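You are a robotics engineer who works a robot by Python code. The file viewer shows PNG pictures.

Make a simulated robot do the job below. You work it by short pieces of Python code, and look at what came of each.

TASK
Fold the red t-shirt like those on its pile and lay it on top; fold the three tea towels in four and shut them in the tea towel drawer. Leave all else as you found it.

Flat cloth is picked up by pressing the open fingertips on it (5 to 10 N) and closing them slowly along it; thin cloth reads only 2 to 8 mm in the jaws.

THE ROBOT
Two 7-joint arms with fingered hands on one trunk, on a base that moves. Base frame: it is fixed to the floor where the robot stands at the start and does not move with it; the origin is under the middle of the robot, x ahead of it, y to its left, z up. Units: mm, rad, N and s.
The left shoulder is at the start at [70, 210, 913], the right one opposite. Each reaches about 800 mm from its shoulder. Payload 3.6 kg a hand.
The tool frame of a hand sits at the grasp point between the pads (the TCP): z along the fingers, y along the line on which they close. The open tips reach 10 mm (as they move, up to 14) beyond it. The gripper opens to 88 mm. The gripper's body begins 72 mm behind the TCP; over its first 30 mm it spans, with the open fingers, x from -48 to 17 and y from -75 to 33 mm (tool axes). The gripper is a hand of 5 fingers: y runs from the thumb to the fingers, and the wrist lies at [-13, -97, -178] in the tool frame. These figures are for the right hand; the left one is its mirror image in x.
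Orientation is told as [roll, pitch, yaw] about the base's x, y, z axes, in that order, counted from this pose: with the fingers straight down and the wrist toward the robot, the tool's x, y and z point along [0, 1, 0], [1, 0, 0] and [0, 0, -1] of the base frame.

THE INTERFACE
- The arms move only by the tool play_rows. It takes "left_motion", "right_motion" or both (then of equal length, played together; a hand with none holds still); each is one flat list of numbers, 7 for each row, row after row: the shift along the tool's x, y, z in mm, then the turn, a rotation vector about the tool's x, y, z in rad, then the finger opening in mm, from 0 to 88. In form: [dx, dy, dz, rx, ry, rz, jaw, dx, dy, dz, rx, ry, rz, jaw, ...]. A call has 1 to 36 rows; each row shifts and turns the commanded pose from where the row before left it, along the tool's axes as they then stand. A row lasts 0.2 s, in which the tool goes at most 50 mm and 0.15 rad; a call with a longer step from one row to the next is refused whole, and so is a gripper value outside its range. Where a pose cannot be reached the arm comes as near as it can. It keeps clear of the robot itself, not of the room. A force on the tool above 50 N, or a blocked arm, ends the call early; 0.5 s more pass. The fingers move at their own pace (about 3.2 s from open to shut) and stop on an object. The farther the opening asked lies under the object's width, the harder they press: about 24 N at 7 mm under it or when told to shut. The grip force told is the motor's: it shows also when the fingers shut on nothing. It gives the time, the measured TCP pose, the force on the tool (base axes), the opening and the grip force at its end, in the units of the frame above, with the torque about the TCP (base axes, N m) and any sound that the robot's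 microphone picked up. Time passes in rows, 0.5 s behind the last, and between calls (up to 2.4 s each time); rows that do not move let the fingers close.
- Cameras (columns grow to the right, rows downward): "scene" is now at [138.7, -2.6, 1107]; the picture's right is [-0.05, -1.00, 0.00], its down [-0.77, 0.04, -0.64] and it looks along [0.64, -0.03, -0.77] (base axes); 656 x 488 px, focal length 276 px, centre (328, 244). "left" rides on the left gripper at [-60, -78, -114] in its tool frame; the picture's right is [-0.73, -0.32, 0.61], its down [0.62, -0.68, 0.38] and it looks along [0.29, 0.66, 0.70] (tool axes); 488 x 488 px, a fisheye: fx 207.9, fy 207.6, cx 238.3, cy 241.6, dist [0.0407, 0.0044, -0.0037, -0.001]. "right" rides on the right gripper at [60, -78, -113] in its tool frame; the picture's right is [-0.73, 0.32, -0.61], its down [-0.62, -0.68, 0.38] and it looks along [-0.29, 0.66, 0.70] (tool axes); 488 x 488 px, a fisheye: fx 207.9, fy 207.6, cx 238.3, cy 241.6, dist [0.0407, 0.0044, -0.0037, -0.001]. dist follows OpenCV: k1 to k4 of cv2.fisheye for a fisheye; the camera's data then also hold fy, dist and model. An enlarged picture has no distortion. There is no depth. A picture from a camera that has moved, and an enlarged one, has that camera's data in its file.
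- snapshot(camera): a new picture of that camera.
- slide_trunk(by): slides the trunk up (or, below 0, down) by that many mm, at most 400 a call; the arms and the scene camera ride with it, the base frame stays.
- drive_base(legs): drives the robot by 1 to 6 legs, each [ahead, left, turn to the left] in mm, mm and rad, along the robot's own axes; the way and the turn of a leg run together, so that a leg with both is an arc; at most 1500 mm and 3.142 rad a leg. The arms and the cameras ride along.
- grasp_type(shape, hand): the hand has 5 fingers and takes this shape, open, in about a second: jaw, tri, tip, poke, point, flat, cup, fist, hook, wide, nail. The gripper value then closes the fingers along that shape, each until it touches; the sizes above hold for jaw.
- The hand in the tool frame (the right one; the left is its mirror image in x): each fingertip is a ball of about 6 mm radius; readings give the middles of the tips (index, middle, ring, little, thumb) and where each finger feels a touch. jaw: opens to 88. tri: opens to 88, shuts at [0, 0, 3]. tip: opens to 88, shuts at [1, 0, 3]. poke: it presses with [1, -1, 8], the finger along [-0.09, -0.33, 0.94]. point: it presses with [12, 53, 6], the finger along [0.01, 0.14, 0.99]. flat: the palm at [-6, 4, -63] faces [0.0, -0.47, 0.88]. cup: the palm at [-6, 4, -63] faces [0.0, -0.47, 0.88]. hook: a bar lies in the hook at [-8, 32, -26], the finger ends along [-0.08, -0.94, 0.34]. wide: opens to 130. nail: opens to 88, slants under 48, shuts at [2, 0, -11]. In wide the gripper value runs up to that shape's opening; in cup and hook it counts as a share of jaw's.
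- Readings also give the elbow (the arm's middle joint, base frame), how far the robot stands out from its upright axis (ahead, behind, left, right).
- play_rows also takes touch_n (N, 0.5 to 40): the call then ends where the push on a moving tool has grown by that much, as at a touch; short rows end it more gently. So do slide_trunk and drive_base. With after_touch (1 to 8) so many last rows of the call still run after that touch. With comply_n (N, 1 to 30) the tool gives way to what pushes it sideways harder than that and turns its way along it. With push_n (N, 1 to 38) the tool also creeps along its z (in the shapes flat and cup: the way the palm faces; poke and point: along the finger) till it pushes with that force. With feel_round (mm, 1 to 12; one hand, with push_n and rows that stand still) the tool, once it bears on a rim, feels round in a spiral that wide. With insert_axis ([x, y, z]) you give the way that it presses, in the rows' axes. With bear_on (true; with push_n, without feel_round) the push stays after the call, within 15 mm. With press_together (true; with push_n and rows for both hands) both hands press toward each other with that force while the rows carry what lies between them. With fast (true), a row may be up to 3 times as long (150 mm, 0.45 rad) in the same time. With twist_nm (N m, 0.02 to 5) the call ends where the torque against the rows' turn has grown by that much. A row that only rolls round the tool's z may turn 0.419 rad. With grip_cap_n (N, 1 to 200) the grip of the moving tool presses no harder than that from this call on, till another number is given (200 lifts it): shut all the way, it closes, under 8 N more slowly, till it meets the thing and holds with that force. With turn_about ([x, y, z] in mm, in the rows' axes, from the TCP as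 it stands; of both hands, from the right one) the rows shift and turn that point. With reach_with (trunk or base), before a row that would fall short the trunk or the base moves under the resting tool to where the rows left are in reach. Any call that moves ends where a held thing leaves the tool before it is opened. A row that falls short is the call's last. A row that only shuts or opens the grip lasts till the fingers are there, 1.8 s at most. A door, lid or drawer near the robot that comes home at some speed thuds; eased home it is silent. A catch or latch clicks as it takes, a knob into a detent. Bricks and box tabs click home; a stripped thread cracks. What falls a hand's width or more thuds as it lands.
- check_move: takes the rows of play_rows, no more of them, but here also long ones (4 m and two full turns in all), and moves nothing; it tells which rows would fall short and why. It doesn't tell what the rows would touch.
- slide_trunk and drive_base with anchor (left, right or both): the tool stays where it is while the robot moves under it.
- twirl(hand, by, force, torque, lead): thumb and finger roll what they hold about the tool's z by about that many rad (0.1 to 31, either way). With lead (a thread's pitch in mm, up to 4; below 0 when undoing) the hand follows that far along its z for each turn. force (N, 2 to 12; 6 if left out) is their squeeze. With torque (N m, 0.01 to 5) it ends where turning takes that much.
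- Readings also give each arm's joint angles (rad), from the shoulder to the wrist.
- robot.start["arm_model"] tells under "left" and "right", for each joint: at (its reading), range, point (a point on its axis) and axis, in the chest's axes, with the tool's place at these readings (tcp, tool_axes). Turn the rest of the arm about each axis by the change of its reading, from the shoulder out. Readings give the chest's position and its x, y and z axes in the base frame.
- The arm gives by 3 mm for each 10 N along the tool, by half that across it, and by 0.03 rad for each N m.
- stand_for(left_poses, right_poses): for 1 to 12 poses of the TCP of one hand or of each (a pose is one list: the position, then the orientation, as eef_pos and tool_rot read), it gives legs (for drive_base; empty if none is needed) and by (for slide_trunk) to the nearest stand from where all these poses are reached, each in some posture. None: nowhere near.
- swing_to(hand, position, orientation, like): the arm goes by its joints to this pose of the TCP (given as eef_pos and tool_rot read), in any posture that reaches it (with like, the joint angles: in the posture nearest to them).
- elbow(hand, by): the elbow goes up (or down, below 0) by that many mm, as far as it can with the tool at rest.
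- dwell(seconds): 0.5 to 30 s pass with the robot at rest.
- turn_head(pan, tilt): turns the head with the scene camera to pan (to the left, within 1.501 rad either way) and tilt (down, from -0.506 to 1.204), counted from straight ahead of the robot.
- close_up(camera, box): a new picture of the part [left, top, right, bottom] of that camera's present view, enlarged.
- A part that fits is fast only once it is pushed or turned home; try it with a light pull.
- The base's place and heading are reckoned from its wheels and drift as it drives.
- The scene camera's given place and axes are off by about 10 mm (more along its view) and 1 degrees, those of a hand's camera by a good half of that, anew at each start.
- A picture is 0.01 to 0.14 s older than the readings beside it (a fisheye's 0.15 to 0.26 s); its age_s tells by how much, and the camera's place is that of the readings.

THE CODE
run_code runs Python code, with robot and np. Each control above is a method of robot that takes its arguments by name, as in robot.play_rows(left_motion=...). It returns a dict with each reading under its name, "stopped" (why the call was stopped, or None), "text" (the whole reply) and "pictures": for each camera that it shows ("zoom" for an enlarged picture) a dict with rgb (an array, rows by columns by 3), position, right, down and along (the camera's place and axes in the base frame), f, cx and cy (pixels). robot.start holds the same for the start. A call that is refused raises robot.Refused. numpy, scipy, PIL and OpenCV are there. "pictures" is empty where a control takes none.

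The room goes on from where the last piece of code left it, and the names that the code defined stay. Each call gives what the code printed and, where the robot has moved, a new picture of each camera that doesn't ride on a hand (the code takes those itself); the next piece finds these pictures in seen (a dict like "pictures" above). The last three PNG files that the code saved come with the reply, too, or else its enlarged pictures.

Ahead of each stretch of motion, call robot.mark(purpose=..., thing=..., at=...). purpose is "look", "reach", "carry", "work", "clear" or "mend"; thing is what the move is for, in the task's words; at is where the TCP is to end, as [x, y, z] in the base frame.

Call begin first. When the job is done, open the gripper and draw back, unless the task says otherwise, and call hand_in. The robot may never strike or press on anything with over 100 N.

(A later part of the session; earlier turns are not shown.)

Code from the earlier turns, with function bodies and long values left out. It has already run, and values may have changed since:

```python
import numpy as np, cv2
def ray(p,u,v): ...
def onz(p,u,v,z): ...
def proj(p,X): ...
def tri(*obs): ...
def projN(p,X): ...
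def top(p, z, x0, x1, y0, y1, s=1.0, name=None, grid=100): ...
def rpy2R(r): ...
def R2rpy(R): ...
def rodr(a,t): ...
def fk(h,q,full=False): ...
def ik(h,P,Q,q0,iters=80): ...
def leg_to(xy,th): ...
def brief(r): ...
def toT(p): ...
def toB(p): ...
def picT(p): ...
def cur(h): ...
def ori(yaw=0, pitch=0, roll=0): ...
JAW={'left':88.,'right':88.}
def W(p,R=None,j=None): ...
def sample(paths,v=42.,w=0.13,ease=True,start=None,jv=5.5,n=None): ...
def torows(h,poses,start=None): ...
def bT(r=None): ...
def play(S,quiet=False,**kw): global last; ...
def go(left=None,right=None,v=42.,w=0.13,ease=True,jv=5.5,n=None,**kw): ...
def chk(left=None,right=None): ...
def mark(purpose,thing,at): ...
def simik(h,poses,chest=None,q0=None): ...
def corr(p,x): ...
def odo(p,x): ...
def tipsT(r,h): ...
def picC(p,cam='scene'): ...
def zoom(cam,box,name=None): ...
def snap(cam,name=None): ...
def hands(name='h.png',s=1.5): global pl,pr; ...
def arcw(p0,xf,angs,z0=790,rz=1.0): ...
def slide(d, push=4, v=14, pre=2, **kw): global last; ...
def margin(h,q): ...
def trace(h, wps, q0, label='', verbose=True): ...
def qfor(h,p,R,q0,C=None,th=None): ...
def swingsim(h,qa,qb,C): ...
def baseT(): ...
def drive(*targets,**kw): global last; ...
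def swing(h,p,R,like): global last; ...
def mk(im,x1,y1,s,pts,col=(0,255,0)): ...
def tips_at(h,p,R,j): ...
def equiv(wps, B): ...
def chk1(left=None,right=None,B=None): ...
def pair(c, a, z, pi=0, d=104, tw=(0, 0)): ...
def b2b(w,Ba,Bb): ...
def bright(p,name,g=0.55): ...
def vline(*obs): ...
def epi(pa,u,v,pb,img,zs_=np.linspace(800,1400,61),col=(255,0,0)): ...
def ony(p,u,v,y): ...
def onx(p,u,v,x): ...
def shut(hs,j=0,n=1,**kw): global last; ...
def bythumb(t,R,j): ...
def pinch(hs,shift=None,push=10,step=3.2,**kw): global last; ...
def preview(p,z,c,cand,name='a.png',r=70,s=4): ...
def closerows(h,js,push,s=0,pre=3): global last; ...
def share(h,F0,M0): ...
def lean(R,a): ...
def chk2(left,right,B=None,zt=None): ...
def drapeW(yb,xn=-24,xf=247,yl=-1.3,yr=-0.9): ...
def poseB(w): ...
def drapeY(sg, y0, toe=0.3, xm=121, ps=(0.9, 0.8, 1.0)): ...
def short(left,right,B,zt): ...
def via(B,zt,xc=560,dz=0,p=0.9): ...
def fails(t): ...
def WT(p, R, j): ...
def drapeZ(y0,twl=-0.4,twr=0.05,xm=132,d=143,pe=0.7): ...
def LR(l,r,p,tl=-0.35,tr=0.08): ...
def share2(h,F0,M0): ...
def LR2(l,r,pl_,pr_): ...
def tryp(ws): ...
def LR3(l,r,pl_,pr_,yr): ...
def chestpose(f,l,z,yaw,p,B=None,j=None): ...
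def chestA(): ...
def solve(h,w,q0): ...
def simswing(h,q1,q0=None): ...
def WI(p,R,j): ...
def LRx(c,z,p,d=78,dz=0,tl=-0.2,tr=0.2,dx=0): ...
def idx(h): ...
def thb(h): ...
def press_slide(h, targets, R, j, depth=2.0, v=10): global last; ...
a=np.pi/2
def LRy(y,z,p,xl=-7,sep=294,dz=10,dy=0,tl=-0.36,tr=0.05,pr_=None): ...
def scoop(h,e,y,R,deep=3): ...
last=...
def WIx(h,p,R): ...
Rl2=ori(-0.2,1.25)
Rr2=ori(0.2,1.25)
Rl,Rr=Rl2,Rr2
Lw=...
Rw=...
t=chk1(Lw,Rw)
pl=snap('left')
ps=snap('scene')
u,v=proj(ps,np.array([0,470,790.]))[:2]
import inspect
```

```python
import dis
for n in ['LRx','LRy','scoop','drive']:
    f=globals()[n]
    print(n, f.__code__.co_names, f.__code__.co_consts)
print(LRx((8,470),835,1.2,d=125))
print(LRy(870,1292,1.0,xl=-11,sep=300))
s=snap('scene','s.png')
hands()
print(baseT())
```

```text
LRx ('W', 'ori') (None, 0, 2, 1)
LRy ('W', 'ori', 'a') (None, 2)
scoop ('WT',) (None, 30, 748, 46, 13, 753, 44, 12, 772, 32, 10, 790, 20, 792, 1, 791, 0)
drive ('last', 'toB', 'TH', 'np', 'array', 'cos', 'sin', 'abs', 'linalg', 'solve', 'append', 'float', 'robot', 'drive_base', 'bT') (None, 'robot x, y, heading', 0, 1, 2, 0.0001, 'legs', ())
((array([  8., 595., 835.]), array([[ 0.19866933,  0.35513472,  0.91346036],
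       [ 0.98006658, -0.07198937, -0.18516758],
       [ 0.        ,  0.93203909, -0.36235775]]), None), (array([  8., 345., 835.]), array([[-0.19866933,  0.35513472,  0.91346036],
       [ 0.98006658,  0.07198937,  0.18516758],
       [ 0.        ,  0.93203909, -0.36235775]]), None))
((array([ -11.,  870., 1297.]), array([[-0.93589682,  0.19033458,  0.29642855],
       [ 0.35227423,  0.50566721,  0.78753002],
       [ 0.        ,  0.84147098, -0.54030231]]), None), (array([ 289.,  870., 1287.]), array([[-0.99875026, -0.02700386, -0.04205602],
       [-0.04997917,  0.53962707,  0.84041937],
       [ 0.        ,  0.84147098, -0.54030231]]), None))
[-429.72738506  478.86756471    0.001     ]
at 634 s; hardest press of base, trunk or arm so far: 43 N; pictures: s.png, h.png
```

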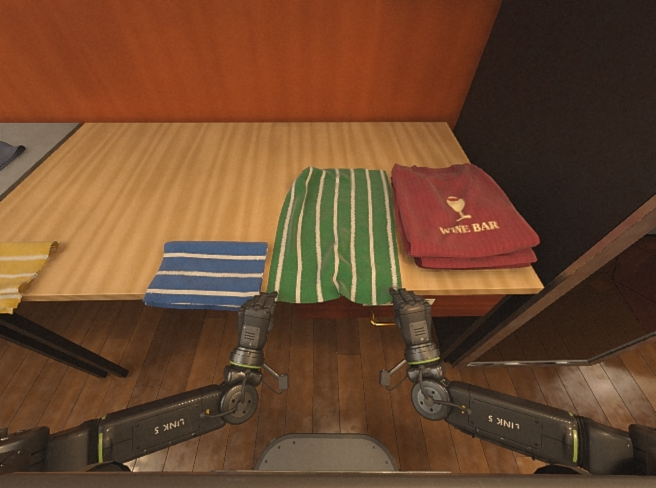

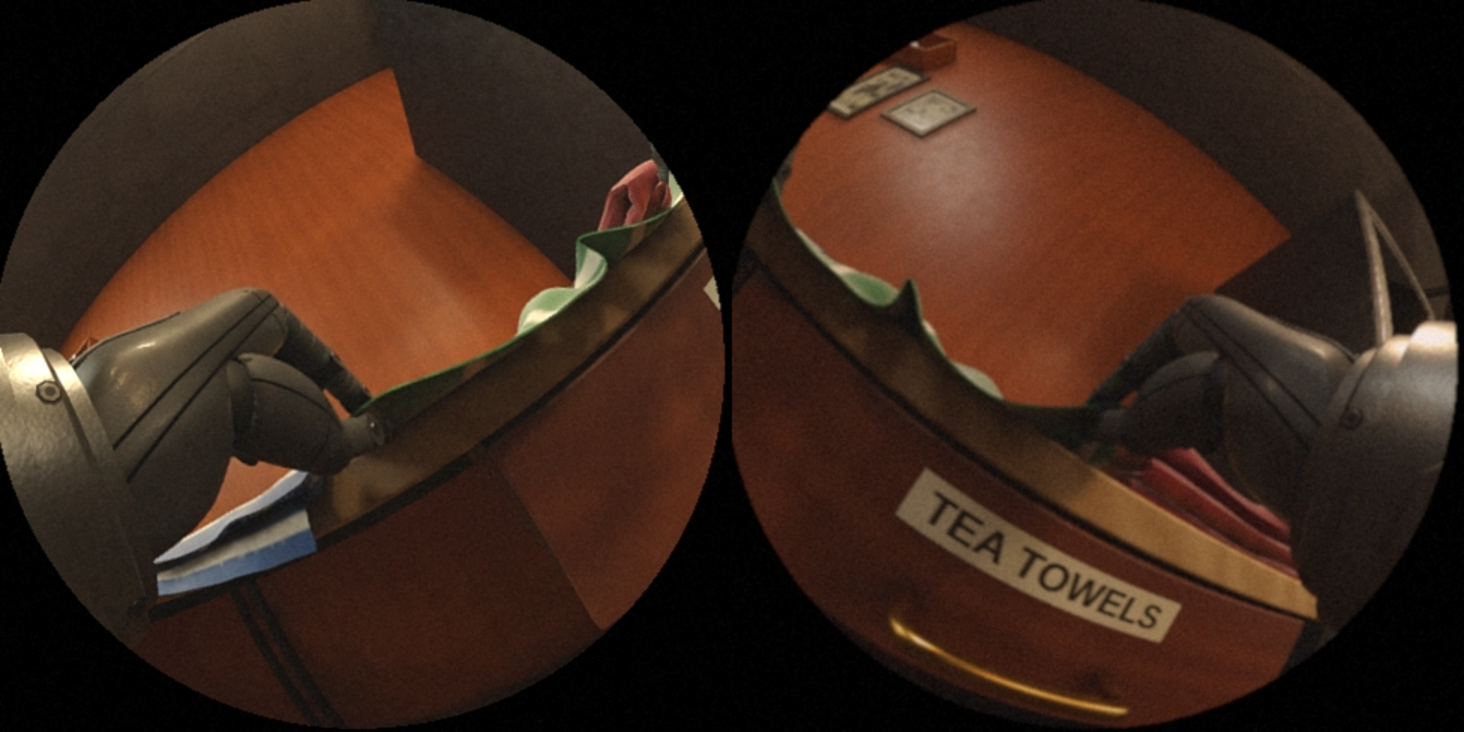

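```python
c=470
ws=[LRx((8,c),835,1.2,d=127),LRx((118,c),1040,1.05,d=134),LRx((125,c),1305,1.0,d=138)]
print(tryp(ws))
mark('carry','green tea towel',(125,c+138,1305))
r=go([w[0] for w in ws],[w[1] for w in ws],v=40)
print(last['stopped'],cur('left')[0],cur('right')[0])
last=robot.turn_head(pan=0,tilt=0.45)
s=snap('scene','s.png'); hands()
```

```text
[]
t 638.2 stopped: None | baseT [-430.  479.] 0.001 chest z 1115.6
  left [ 125.8  605.9 1305.1] [ 0.   -1.   -0.21] F [ 0.8 -3.  -4.2] open 0.0 grip 24.3 elb [-121.  884. 1140.]
  right [ 124.6  328.6 1305.4] [ 0.01 -1.    0.19] F [ 0.7 -1.6  0.7] open 0.0 grip 24.0 elb [-137.   59. 1136.]
   left joints allow a turn about the tool's z of [2.793, -0.175]
   right joints allow a turn about the tool's z of [0.349, -2.793]
   hardest press of base, trunk or arm so far 43 N
   stops so far 2
   err left [ 0.8 -2.1  0.1] rot 0.005 rows 15
   err right [-0.4 -3.4  0.4] rot 0.007 rows 15
None [ 125.82533523  605.88309517 1305.1       ] [ 124.58688908  328.59725664 1305.4       ]
at 640 s; hardest press of base, trunk or arm so far: 43 N; pictures: scene, s.png, h.png
```

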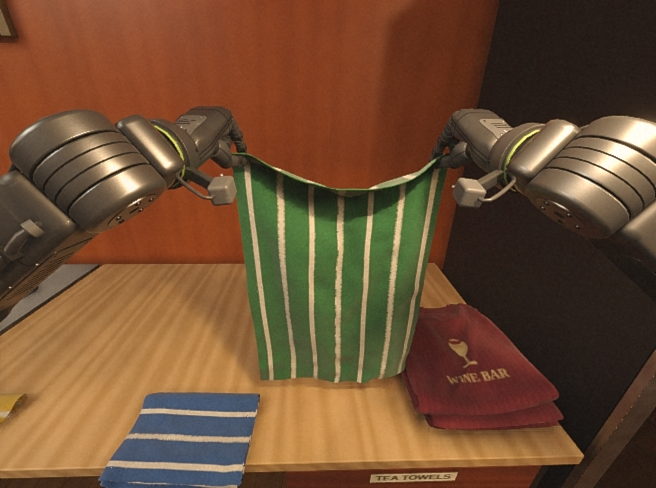

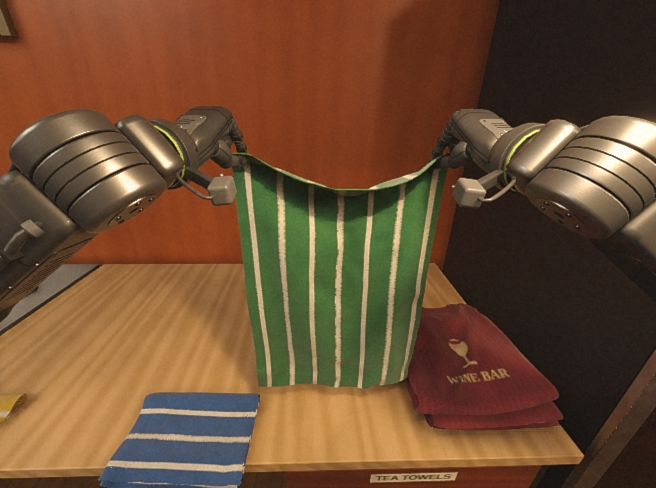

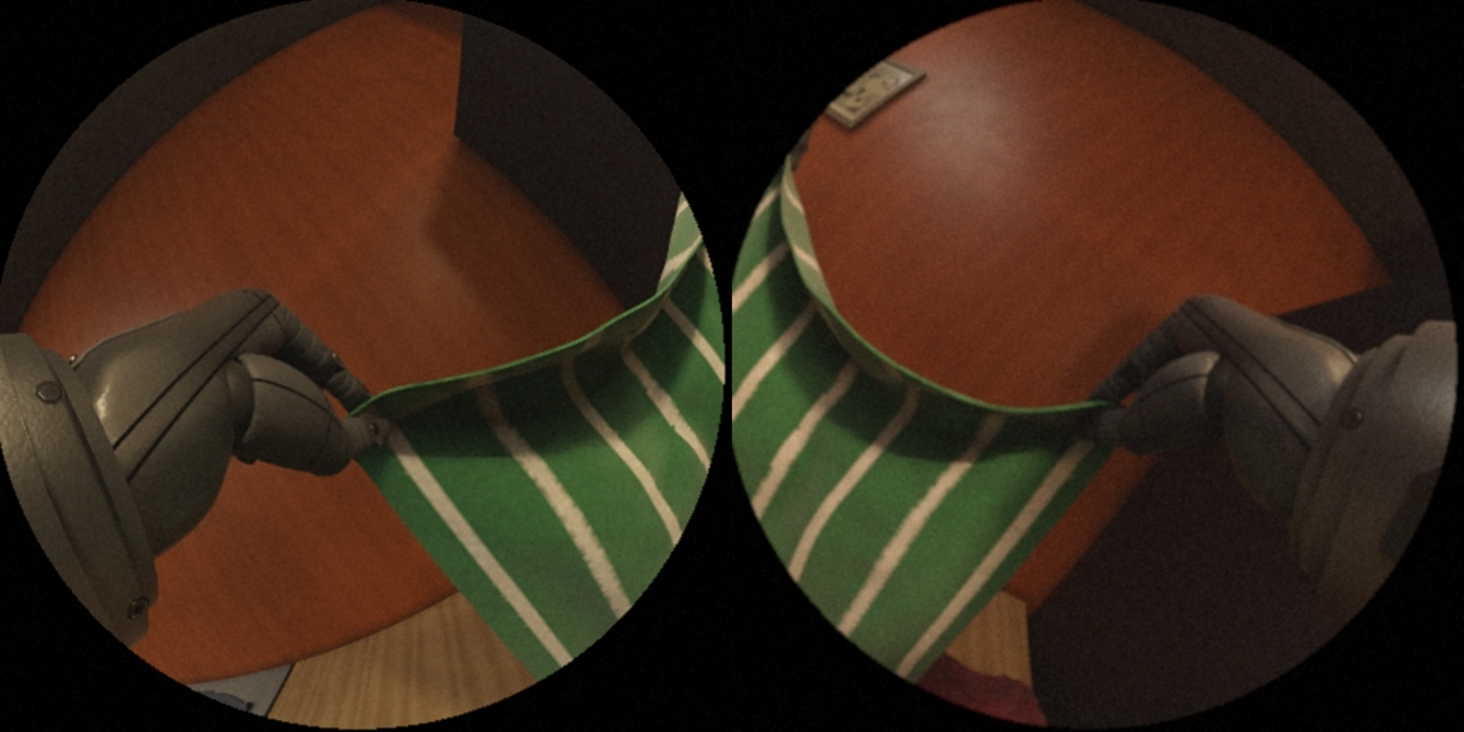

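```python
s=snap('scene','s.png')
z=zoom('scene',[230,330,450,420],'z1.png')
z2=zoom('scene',[210,110,480,230],'z2.png')
print(z['rgb'].shape,z2['rgb'].shape)
for u,v in [(258,386),(408,379)]:
    print([np.round(onx(s,u,v,x)) for x in (130,150,170)])
```

```text
(488, 656, 3) (488, 656, 3)
[array([130., 630., 829.]), array([150., 637., 803.]), array([170., 644., 777.])]
[array([130., 307., 853.]), array([150., 299., 829.]), array([170., 290., 804.])]
at 642 s; hardest press of base, trunk or arm so far: 43 N; pictures: s.png, z1.png, z2.png
```

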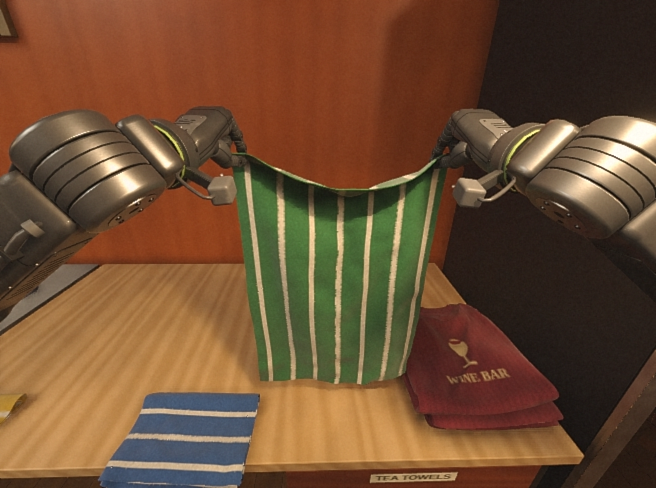

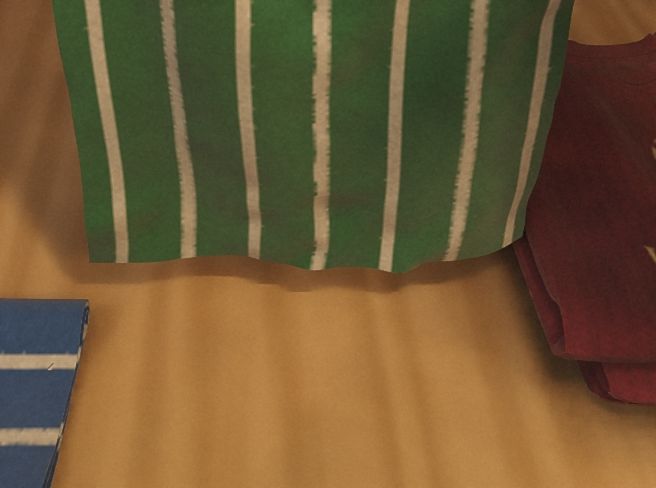

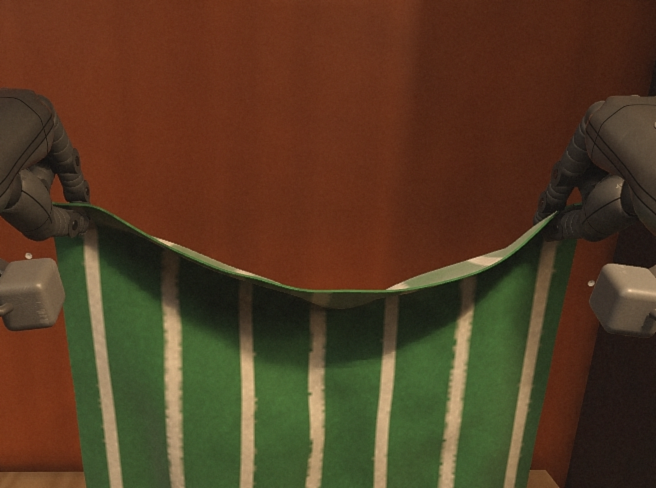

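```python
ws=[LRx((125,c+10),1338,1.0,d=148)]
print(tryp(ws))
mark('carry','green tea towel',(125,c+158,1338))
r=go([w[0] for w in ws],[w[1] for w in ws],v=25)
s=snap('scene','s.png')
z2=zoom('scene',[210,80,480,200],'z2.png')
z=zoom('scene',[220,300,440,410],'z1.png')
```

```text
[]
t 643.0 stopped: None | baseT [-430.  479.] 0.001 chest z 1115.6
  left [ 124.9  628.1 1337.9] [ 0.  -1.  -0.2] F [ 0.5 -3.3 -4.3] open 0.0 grip 24.4 elb [-126.  888. 1155.]
  right [ 125.1  332.6 1337.7] [ 0.01 -1.    0.19] F [ 0.8 -1.2  0.2] open 0.0 grip 23.7 elb [-127.   72. 1155.]
   left joints allow a turn about the tool's z of [2.269, -2.269]
   right joints allow a turn about the tool's z of [2.269, -2.269]
   hardest press of base, trunk or arm so far 43 N
   stops so far 2
   err left [-0.1  0.1 -0.1] rot 0.004 rows 3
   err right [ 0.1  0.6 -0.3] rot 0.005 rows 3
at 644 s; hardest press of base, trunk or arm so far: 43 N; pictures: scene, s.png, z2.png, z1.png
```

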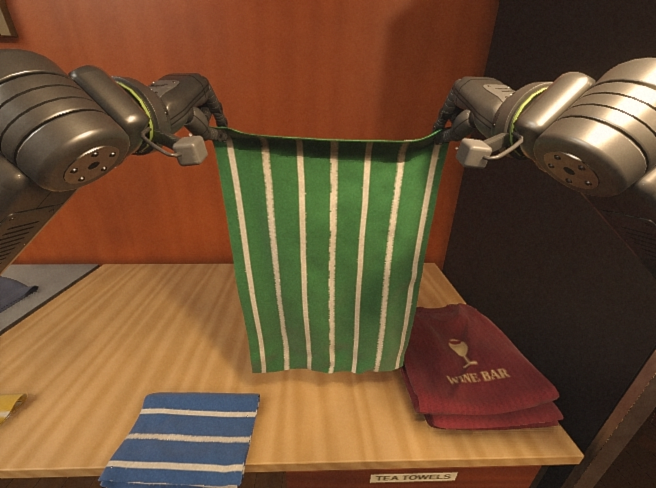

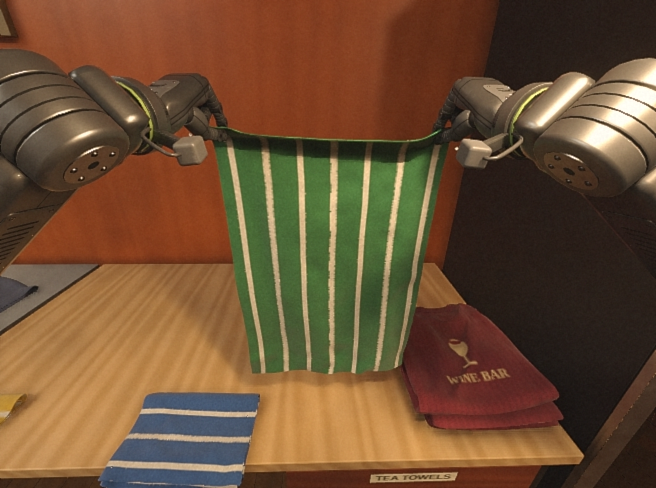

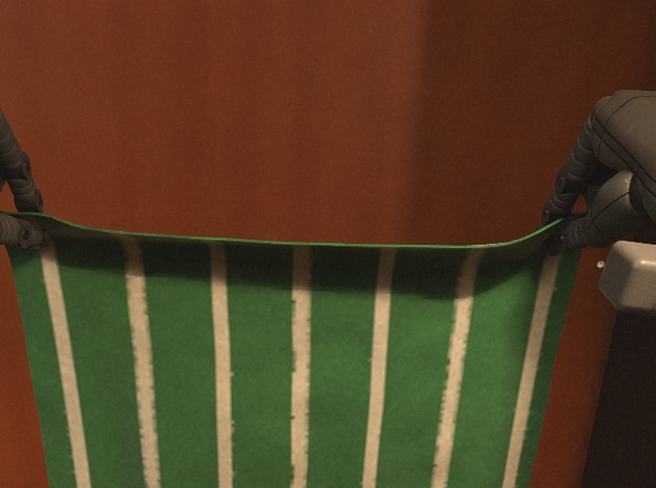

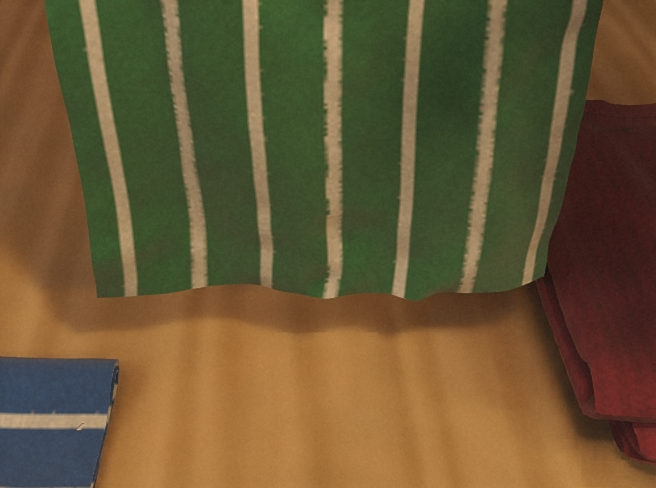

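```python
for u,v in [(98,297),(545,279)]:
    print([np.round(onx(z,u,v,x)) for x in (130,140,150)])
mark('carry','green tea towel',(-340,970,1338))
r=drive((-245,405,1.48))
print(last['stopped'],baseT(),cur('left')[0],cur('right')[0])
last=robot.turn_head(pan=-0.5,tilt=0.6)
s=snap('scene','s.png')
top(s,780,-150,450,600,1500,s=1.0,name='t.png')
```

```text
[array([130., 637., 869.]), array([140., 640., 857.]), array([150., 644., 845.])]
[array([130., 323., 890.]), array([140., 319., 878.]), array([150., 315., 867.])]
t 647.6 stopped: None | baseT [-247.  404.] 1.419 chest z 1115.6
  left [-308.   975.4 1337.8] [ 0.   -1.    1.22] F [ 3.2  0.7 -4. ] open 0.0 grip 23.7 elb [-603.  767. 1155.]
  right [ -15.8  930.6 1337.9] [ 0.01 -1.    1.61] F [0.7 0.4 0.5] open 0.0 grip 23.4 elb [ 203.  641. 1156.]
   hardest press of base, trunk or arm so far 43 N
   stops so far 2
None [-247.03770184  404.32415692    1.419     ] [-308.01074915  975.43291846 1337.8       ] [ -15.79561637  930.64948208 1337.9       ]
at 649 s; hardest press of base, trunk or arm so far: 43 N; pictures: scene, s.png, t.png
```

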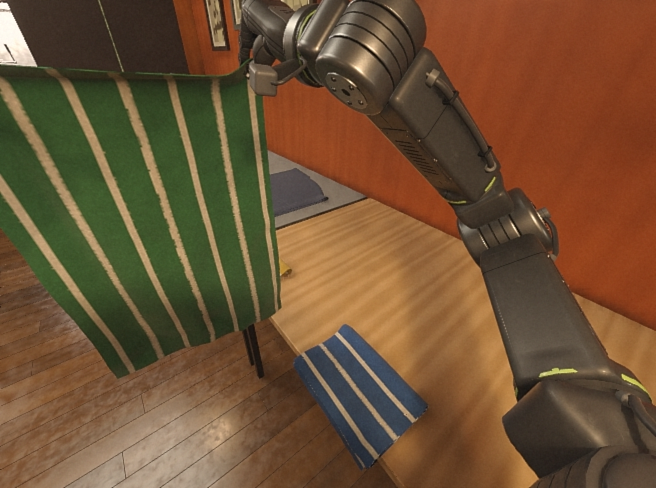

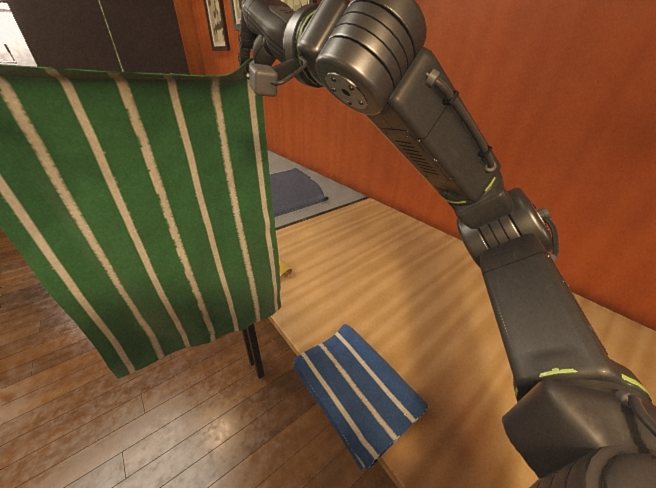

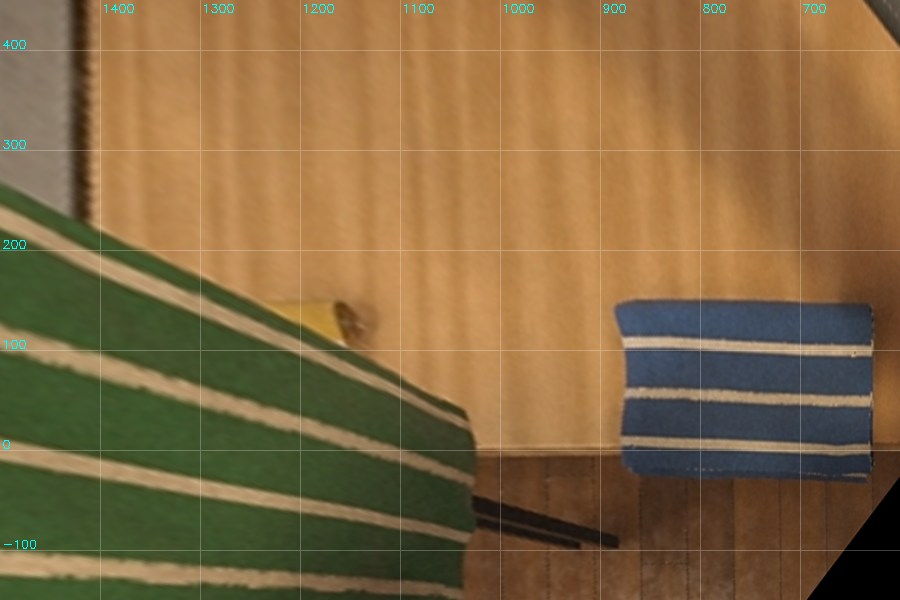

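```python
y0=876
K=dict(xl=-15,sep=296,dz=0)
full=[LRy(900,1335,1.0,xl=-150,sep=296,dz=0,tl=-0.36,tr=0.05),LRy(y0-4,1312,1.0,**K),LRy(y0+4,1282,1.0,**K),LRy(y0+34,1244,1.0,**K),LRy(y0+140,1138,0.9,**K),LRy(y0+240,1010,0.8,**K),LRy(1110,996,0.8,**K),LRy(1030,938,0.8,**K),LRy(947,843,0.8,**K),LRy(905,804,0.82,**K)]
print(tryp(full))
for w in full[1:]:
    print(np.round(w[0][0]),np.round(w[1][0]))
```

```text
[]
[ -15.  872. 1312.] [ 281.  872. 1312.]
[ -15.  880. 1282.] [ 281.  880. 1282.]
[ -15.  910. 1244.] [ 281.  910. 1244.]
[ -15. 1016. 1138.] [ 281. 1016. 1138.]
[ -15. 1116. 1010.] [ 281. 1116. 1010.]
[ -15. 1110.  996.] [ 281. 1110.  996.]
[ -15. 1030.  938.] [ 281. 1030.  938.]
[-15. 947. 843.] [281. 947. 843.]
[-15. 905. 804.] [281. 905. 804.]
at 649 s; hardest press of base, trunk or arm so far: 43 N; pictures: scene
```

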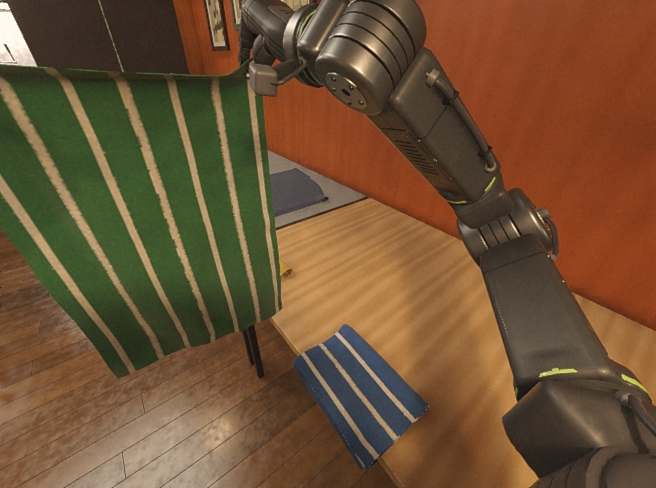

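```python
mark('work','green tea towel',(-15,872,1312))
ws=full[:2]
r=go([w[0] for w in ws],[w[1] for w in ws],v=32)
s=snap('scene','s.png')
z=zoom('scene',[270,220,520,406],'z1.png')
print(last['stopped'])
```

```text
t 653.0 stopped: None | baseT [-247.  404.] 1.419 chest z 1116.2
  left [ -15.1  871.8 1311.9] [ 0.01 -1.    1.21] F [ 3.6  0.1 -4. ] open 0.0 grip 23.8 elb [-391.  681. 1365.]
  right [ 281.3  871.  1311.8] [ 0.01 -1.    1.61] F [1.  0.4 0.8] open 0.0 grip 24.5 elb [ 280.  456. 1127.]
   left joints allow a turn about the tool's z of [1.047, -0.698]
   right joints allow a turn about the tool's z of [1.047, -1.047]
   hardest press of base, trunk or arm so far 43 N
   stops so far 2
   err left [-0.1 -0.2 -0.1] rot 0.005 rows 11
   err right [ 0.3 -1.  -0.2] rot 0.007 rows 11
None
at 653 s; hardest press of base, trunk or arm so far: 43 N; pictures: scene, s.png, z1.png
```

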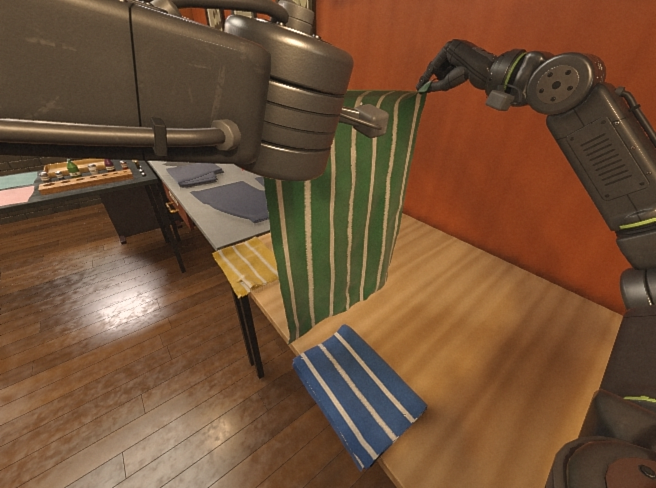

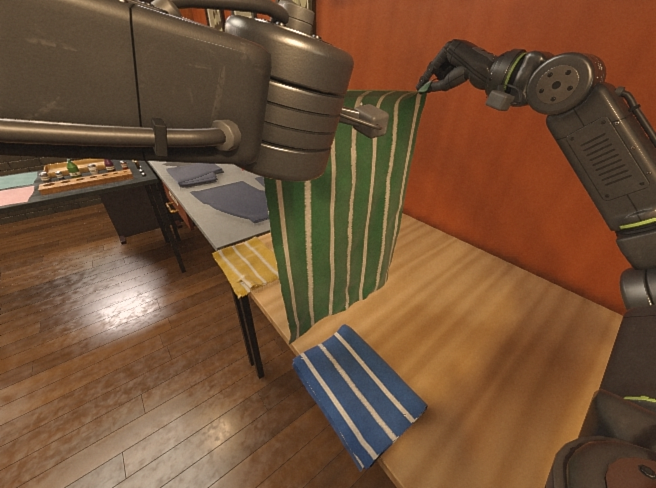

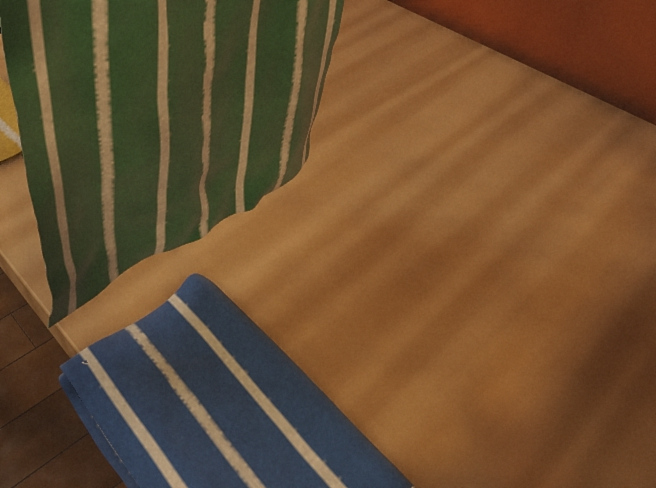

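```python
z=zoom('scene',[270,220,520,406],'z1.png')
for u,v in [(51,326),(160,252),(243,211),(303,168)]:
    print([np.round(onz(z,u,v,zz)) for zz in (820,830,840,850)])
for u,v in [(60,378),(195,274),(85,350)]:
    print([np.round(onz(z,u,v,zz)) for zz in (780,795,810)])
for u,v in [(0,258),(65,350)]:
    print(np.round(onz(z,u,v,780)))
```

```text
[array([-13., 889., 820.]), array([-16., 883., 830.]), array([-20., 876., 840.]), array([-23., 869., 850.])]
[array([111., 898., 820.]), array([105., 891., 830.]), array([100., 884., 840.]), array([ 94., 877., 850.])]
[array([211., 890., 820.]), array([203., 883., 830.]), array([196., 877., 840.]), array([188., 870., 850.])]
[array([307., 898., 820.]), array([298., 891., 830.]), array([289., 884., 840.]), array([279., 878., 850.])]
[array([-21., 867., 780.]), array([-25., 858., 795.]), array([-29., 849., 810.])]
[array([144., 883., 780.]), array([135., 874., 795.]), array([126., 864., 810.])]
[array([ 11., 877., 780.]), array([  6., 868., 795.]), array([  1., 859., 810.])]
[  -0. 1016.  780.]
[ -3. 887. 780.]
at 654 s; hardest press of base, trunk or arm so far: 43 N; pictures: z1.png
```

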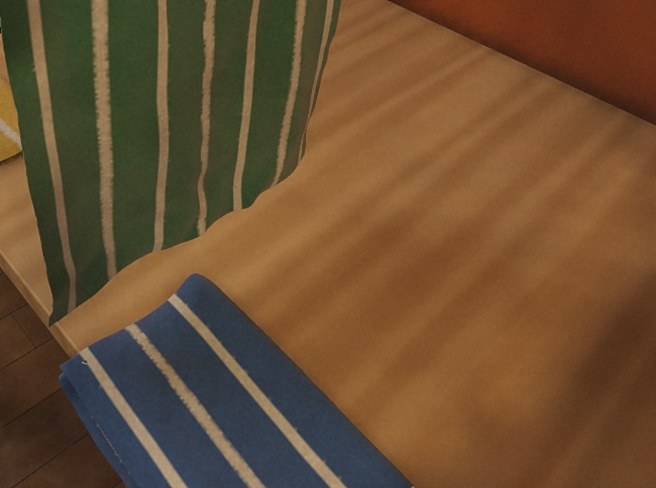

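```python
y0=866
ws=[LRy(y0+5,1282,1.0,**K),LRy(y0+32,1244,1.0,**K),LRy(y0+140,1138,0.9,**K),LRy(y0+240,1010,0.8,**K)]
mark('work','green tea towel',(-15,y0+240,1010))
r=go([w[0] for w in ws],[w[1] for w in ws],v=24)
s=snap('scene','s.png')
z=zoom('scene',[230,170,480,356],'z1.png')
top(s,782,-100,400,750,1300,s=1.6,name='t.png',grid=50)
print(last['stopped'])
```

```text
t 658.1 stopped: None | baseT [-247.  404.] 1.419 chest z 1115.8
  left [ -13.  1105.7 1010.3] [-0.   -0.8   1.21] F [ 2.4  0.6 -2.9] open 0.0 grip 24.1 elb [-355.  802. 1127.]
  right [ 282.5 1106.9 1010.7] [-0.01 -0.8   1.63] F [0.5 0.1 0.8] open 0.0 grip 24.0 elb [ 194.  639. 1036.]
   left joints allow a turn about the tool's z of [1.571, -0.873]
   right joints allow a turn about the tool's z of [0.0, -0.175]
   hardest press of base, trunk or arm so far 43 N
   stops so far 2
   err left [ 2.  -0.3  0.3] rot 0.002 rows 18
   err right [1.5 0.9 0.7] rot 0.009 rows 18
None
at 658 s; hardest press of base, trunk or arm so far: 43 N; pictures: scene, s.png, z1.png, t.png
```

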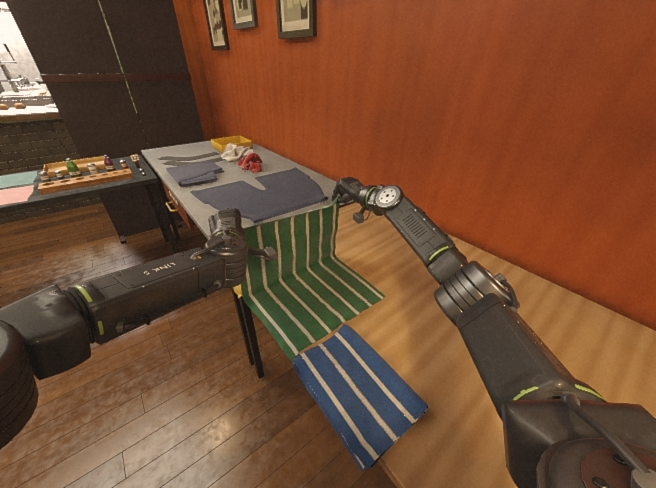

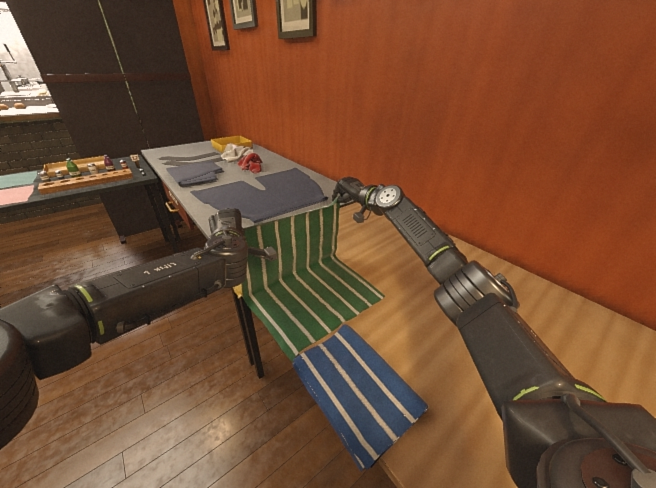

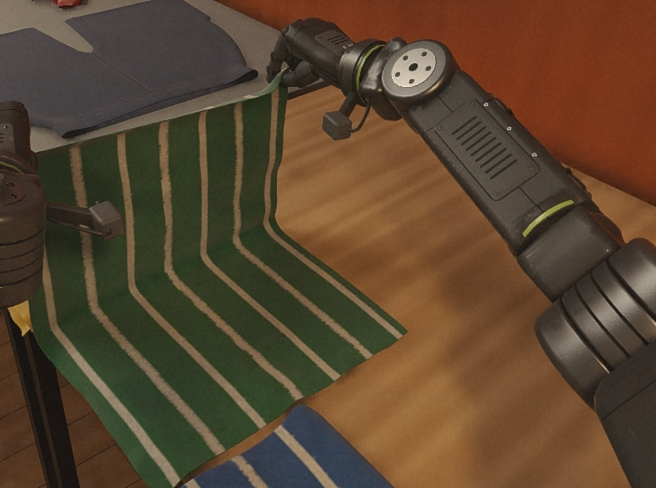

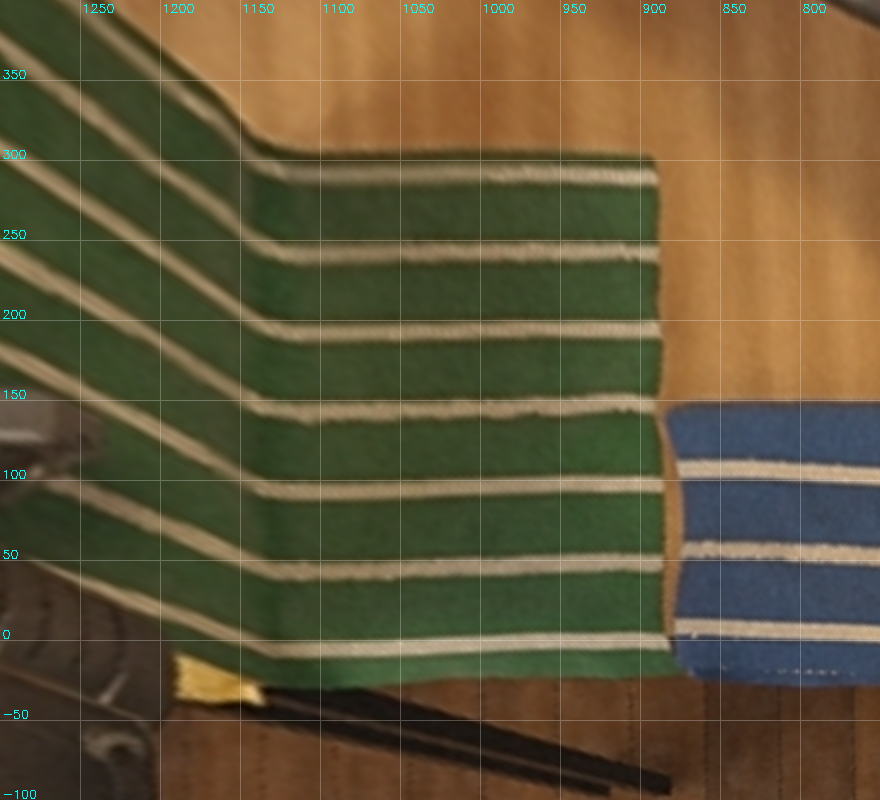

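```python
K=dict(xl=-12,sep=297,dz=0)
ws=[LRy(1096,995,0.8,**K),LRy(1025,940,0.8,**K),LRy(945,848,0.8,**K),LRy(920,824,0.8,**K)]
mark('work','green tea towel',(-12,920,824))
r=go([w[0] for w in ws],[w[1] for w in ws],v=22)
s=snap('scene','s.png')
z=zoom('scene',[230,220,450,384],'z1.png')
top(s,790,-100,400,750,1300,s=1.6,name='t.png',grid=50)
hands()
print(last['stopped'])
```

```text
t 661.8 stopped: None | baseT [-247.  404.] 1.419 chest z 1115.4
  left [-12.  920.7 823.7] [-0.   -0.8   1.21] F [ 2.9  0.7 -2.9] open 0.0 grip 24.0 elb [-375.  765.  963.]
  right [283.3 919.  824.2] [ 0.   -0.8   1.62] F [0.7 0.4 0.5] open 0.0 grip 24.2 elb [202. 450. 911.]
   left joints allow a turn about the tool's z of [2.618, -0.524]
   right joints allow a turn about the tool's z of [0.873, -2.443]
   hardest press of base, trunk or arm so far 43 N
   stops so far 2
   err left [-0.   0.7 -0.3] rot 0.003 rows 14
   err right [-1.7 -1.   0.2] rot 0.002 rows 14
None
at 662 s; hardest press of base, trunk or arm so far: 43 N; pictures: scene, z1.png, t.png, h.png
```

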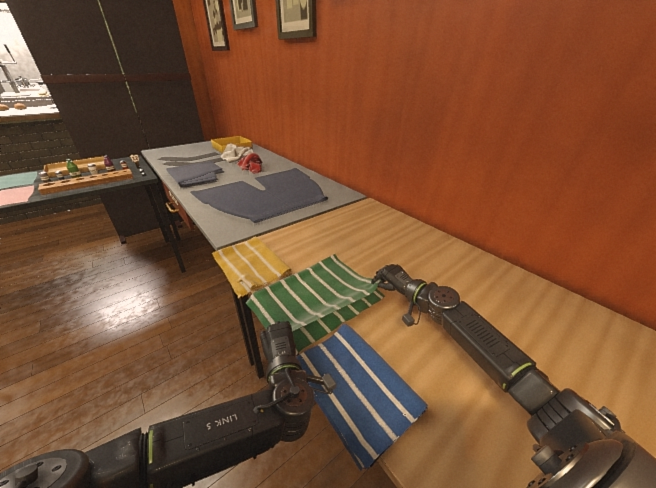

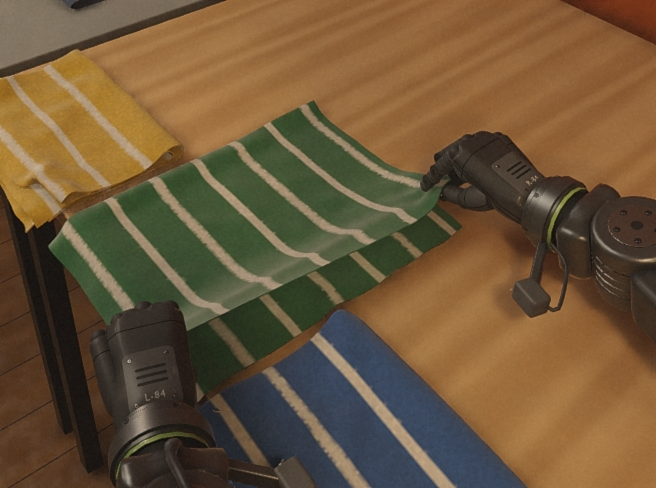

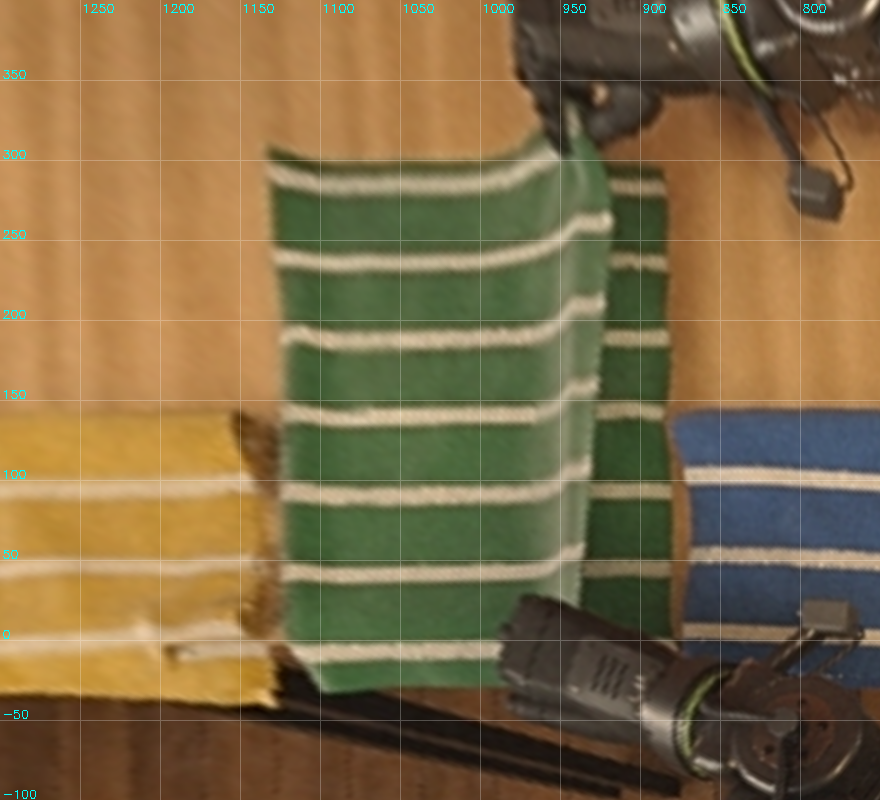

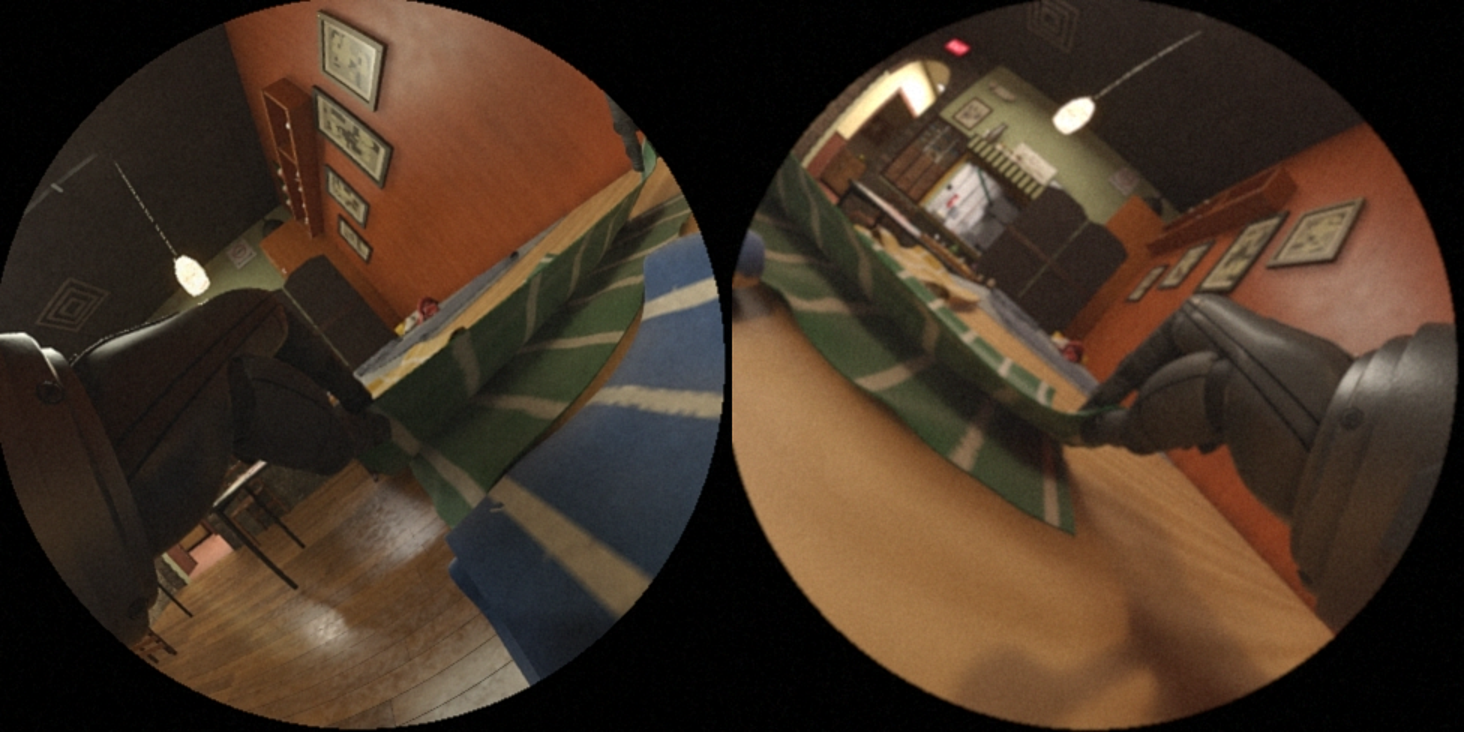

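```python
for u,v in [(226,311),(275,288),(321,264),(368,241),(411,222)]:
    print([np.round(onz(z,u,v,zz)) for zz in (810,817,824)])
print()
for u,v in [(249,366),(297,334),(339,305),(381,279),(417,255),(451,233),(462,227)]:
    print(np.round(onz(z,u,v,783)))
print()
for u,v in [(314,101),(270,124),(235,143),(196,162),(157,180),(112,200),(68,222),(50,247)]:
    print([np.round(onz(z,u,v,zz)) for zz in (790,800)])
```

```text
[array([ 50., 921., 810.]), array([ 47., 915., 817.]), array([ 44., 910., 824.])]
[array([ 97., 916., 810.]), array([ 93., 911., 817.]), array([ 89., 906., 824.])]
[array([145., 914., 810.]), array([140., 909., 817.]), array([136., 904., 824.])]
[array([196., 910., 810.]), array([191., 905., 817.]), array([186., 900., 824.])]
[array([244., 904., 810.]), array([239., 899., 817.]), array([233., 894., 824.])]

[ 46. 883. 783.]
[ 96. 884. 783.]
[144. 887. 783.]
[193. 887. 783.]
[240. 888. 783.]
[286. 889. 783.]
[300. 888. 783.]

[array([ 308., 1129.,  790.]), array([ 300., 1118.,  800.])]
[array([ 242., 1124.,  790.]), array([ 234., 1113.,  800.])]
[array([ 192., 1119.,  790.]), array([ 185., 1108.,  800.])]
[array([ 141., 1117.,  790.]), array([ 136., 1107.,  800.])]
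[array([  95., 1117.,  790.]), array([  90., 1106.,  800.])]
[array([  44., 1117.,  790.]), array([  40., 1107.,  800.])]
[array([  -3., 1114.,  790.]), array([  -7., 1104.,  800.])]
[array([ -30., 1094.,  790.]), array([ -33., 1084.,  800.])]
at 662 s; hardest press of base, trunk or arm so far: 43 N; pictures: none, as the robot has not moved
```

```python
RL=ori(a-0.36,0.8); RR=ori(a+0.05,0.8)
mark('work','green tea towel',(-12,893,806))
r=go([W((-12,893,806),RL)],[W((285,905,803),RR)],v=12)
s=snap('scene','s.png')
z=zoom('scene',[230,220,450,384],'z1.png')
hands()
for u,v in []: pass
print(last['stopped'])
```

```text
t 663.8 stopped: None | baseT [-247.  404.] 1.419 chest z 1115.6
  left [-12.1 893.3 805.7] [-0.   -0.8   1.21] F [ 4.1  0.8 -2.8] open 0.0 grip 23.9 elb [-378.  742.  928.]
  right [285.5 905.5 802.4] [ 0.   -0.8   1.62] F [-0.5 -0.1  0.9] open 0.0 grip 23.7 elb [189. 445. 897.]
   left joints allow a turn about the tool's z of [2.094, -0.349]
   right joints allow a turn about the tool's z of [1.047, -2.443]
   hardest press of base, trunk or arm so far 43 N
   stops so far 2
   err left [-0.1  0.3 -0.3] rot 0.003 rows 4
   err right [ 0.5  0.5 -0.6] rot 0.002 rows 4
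None
at 664 s; hardest press of base, trunk or arm so far: 43 N; pictures: scene, s.png, z1.png, h.png
```

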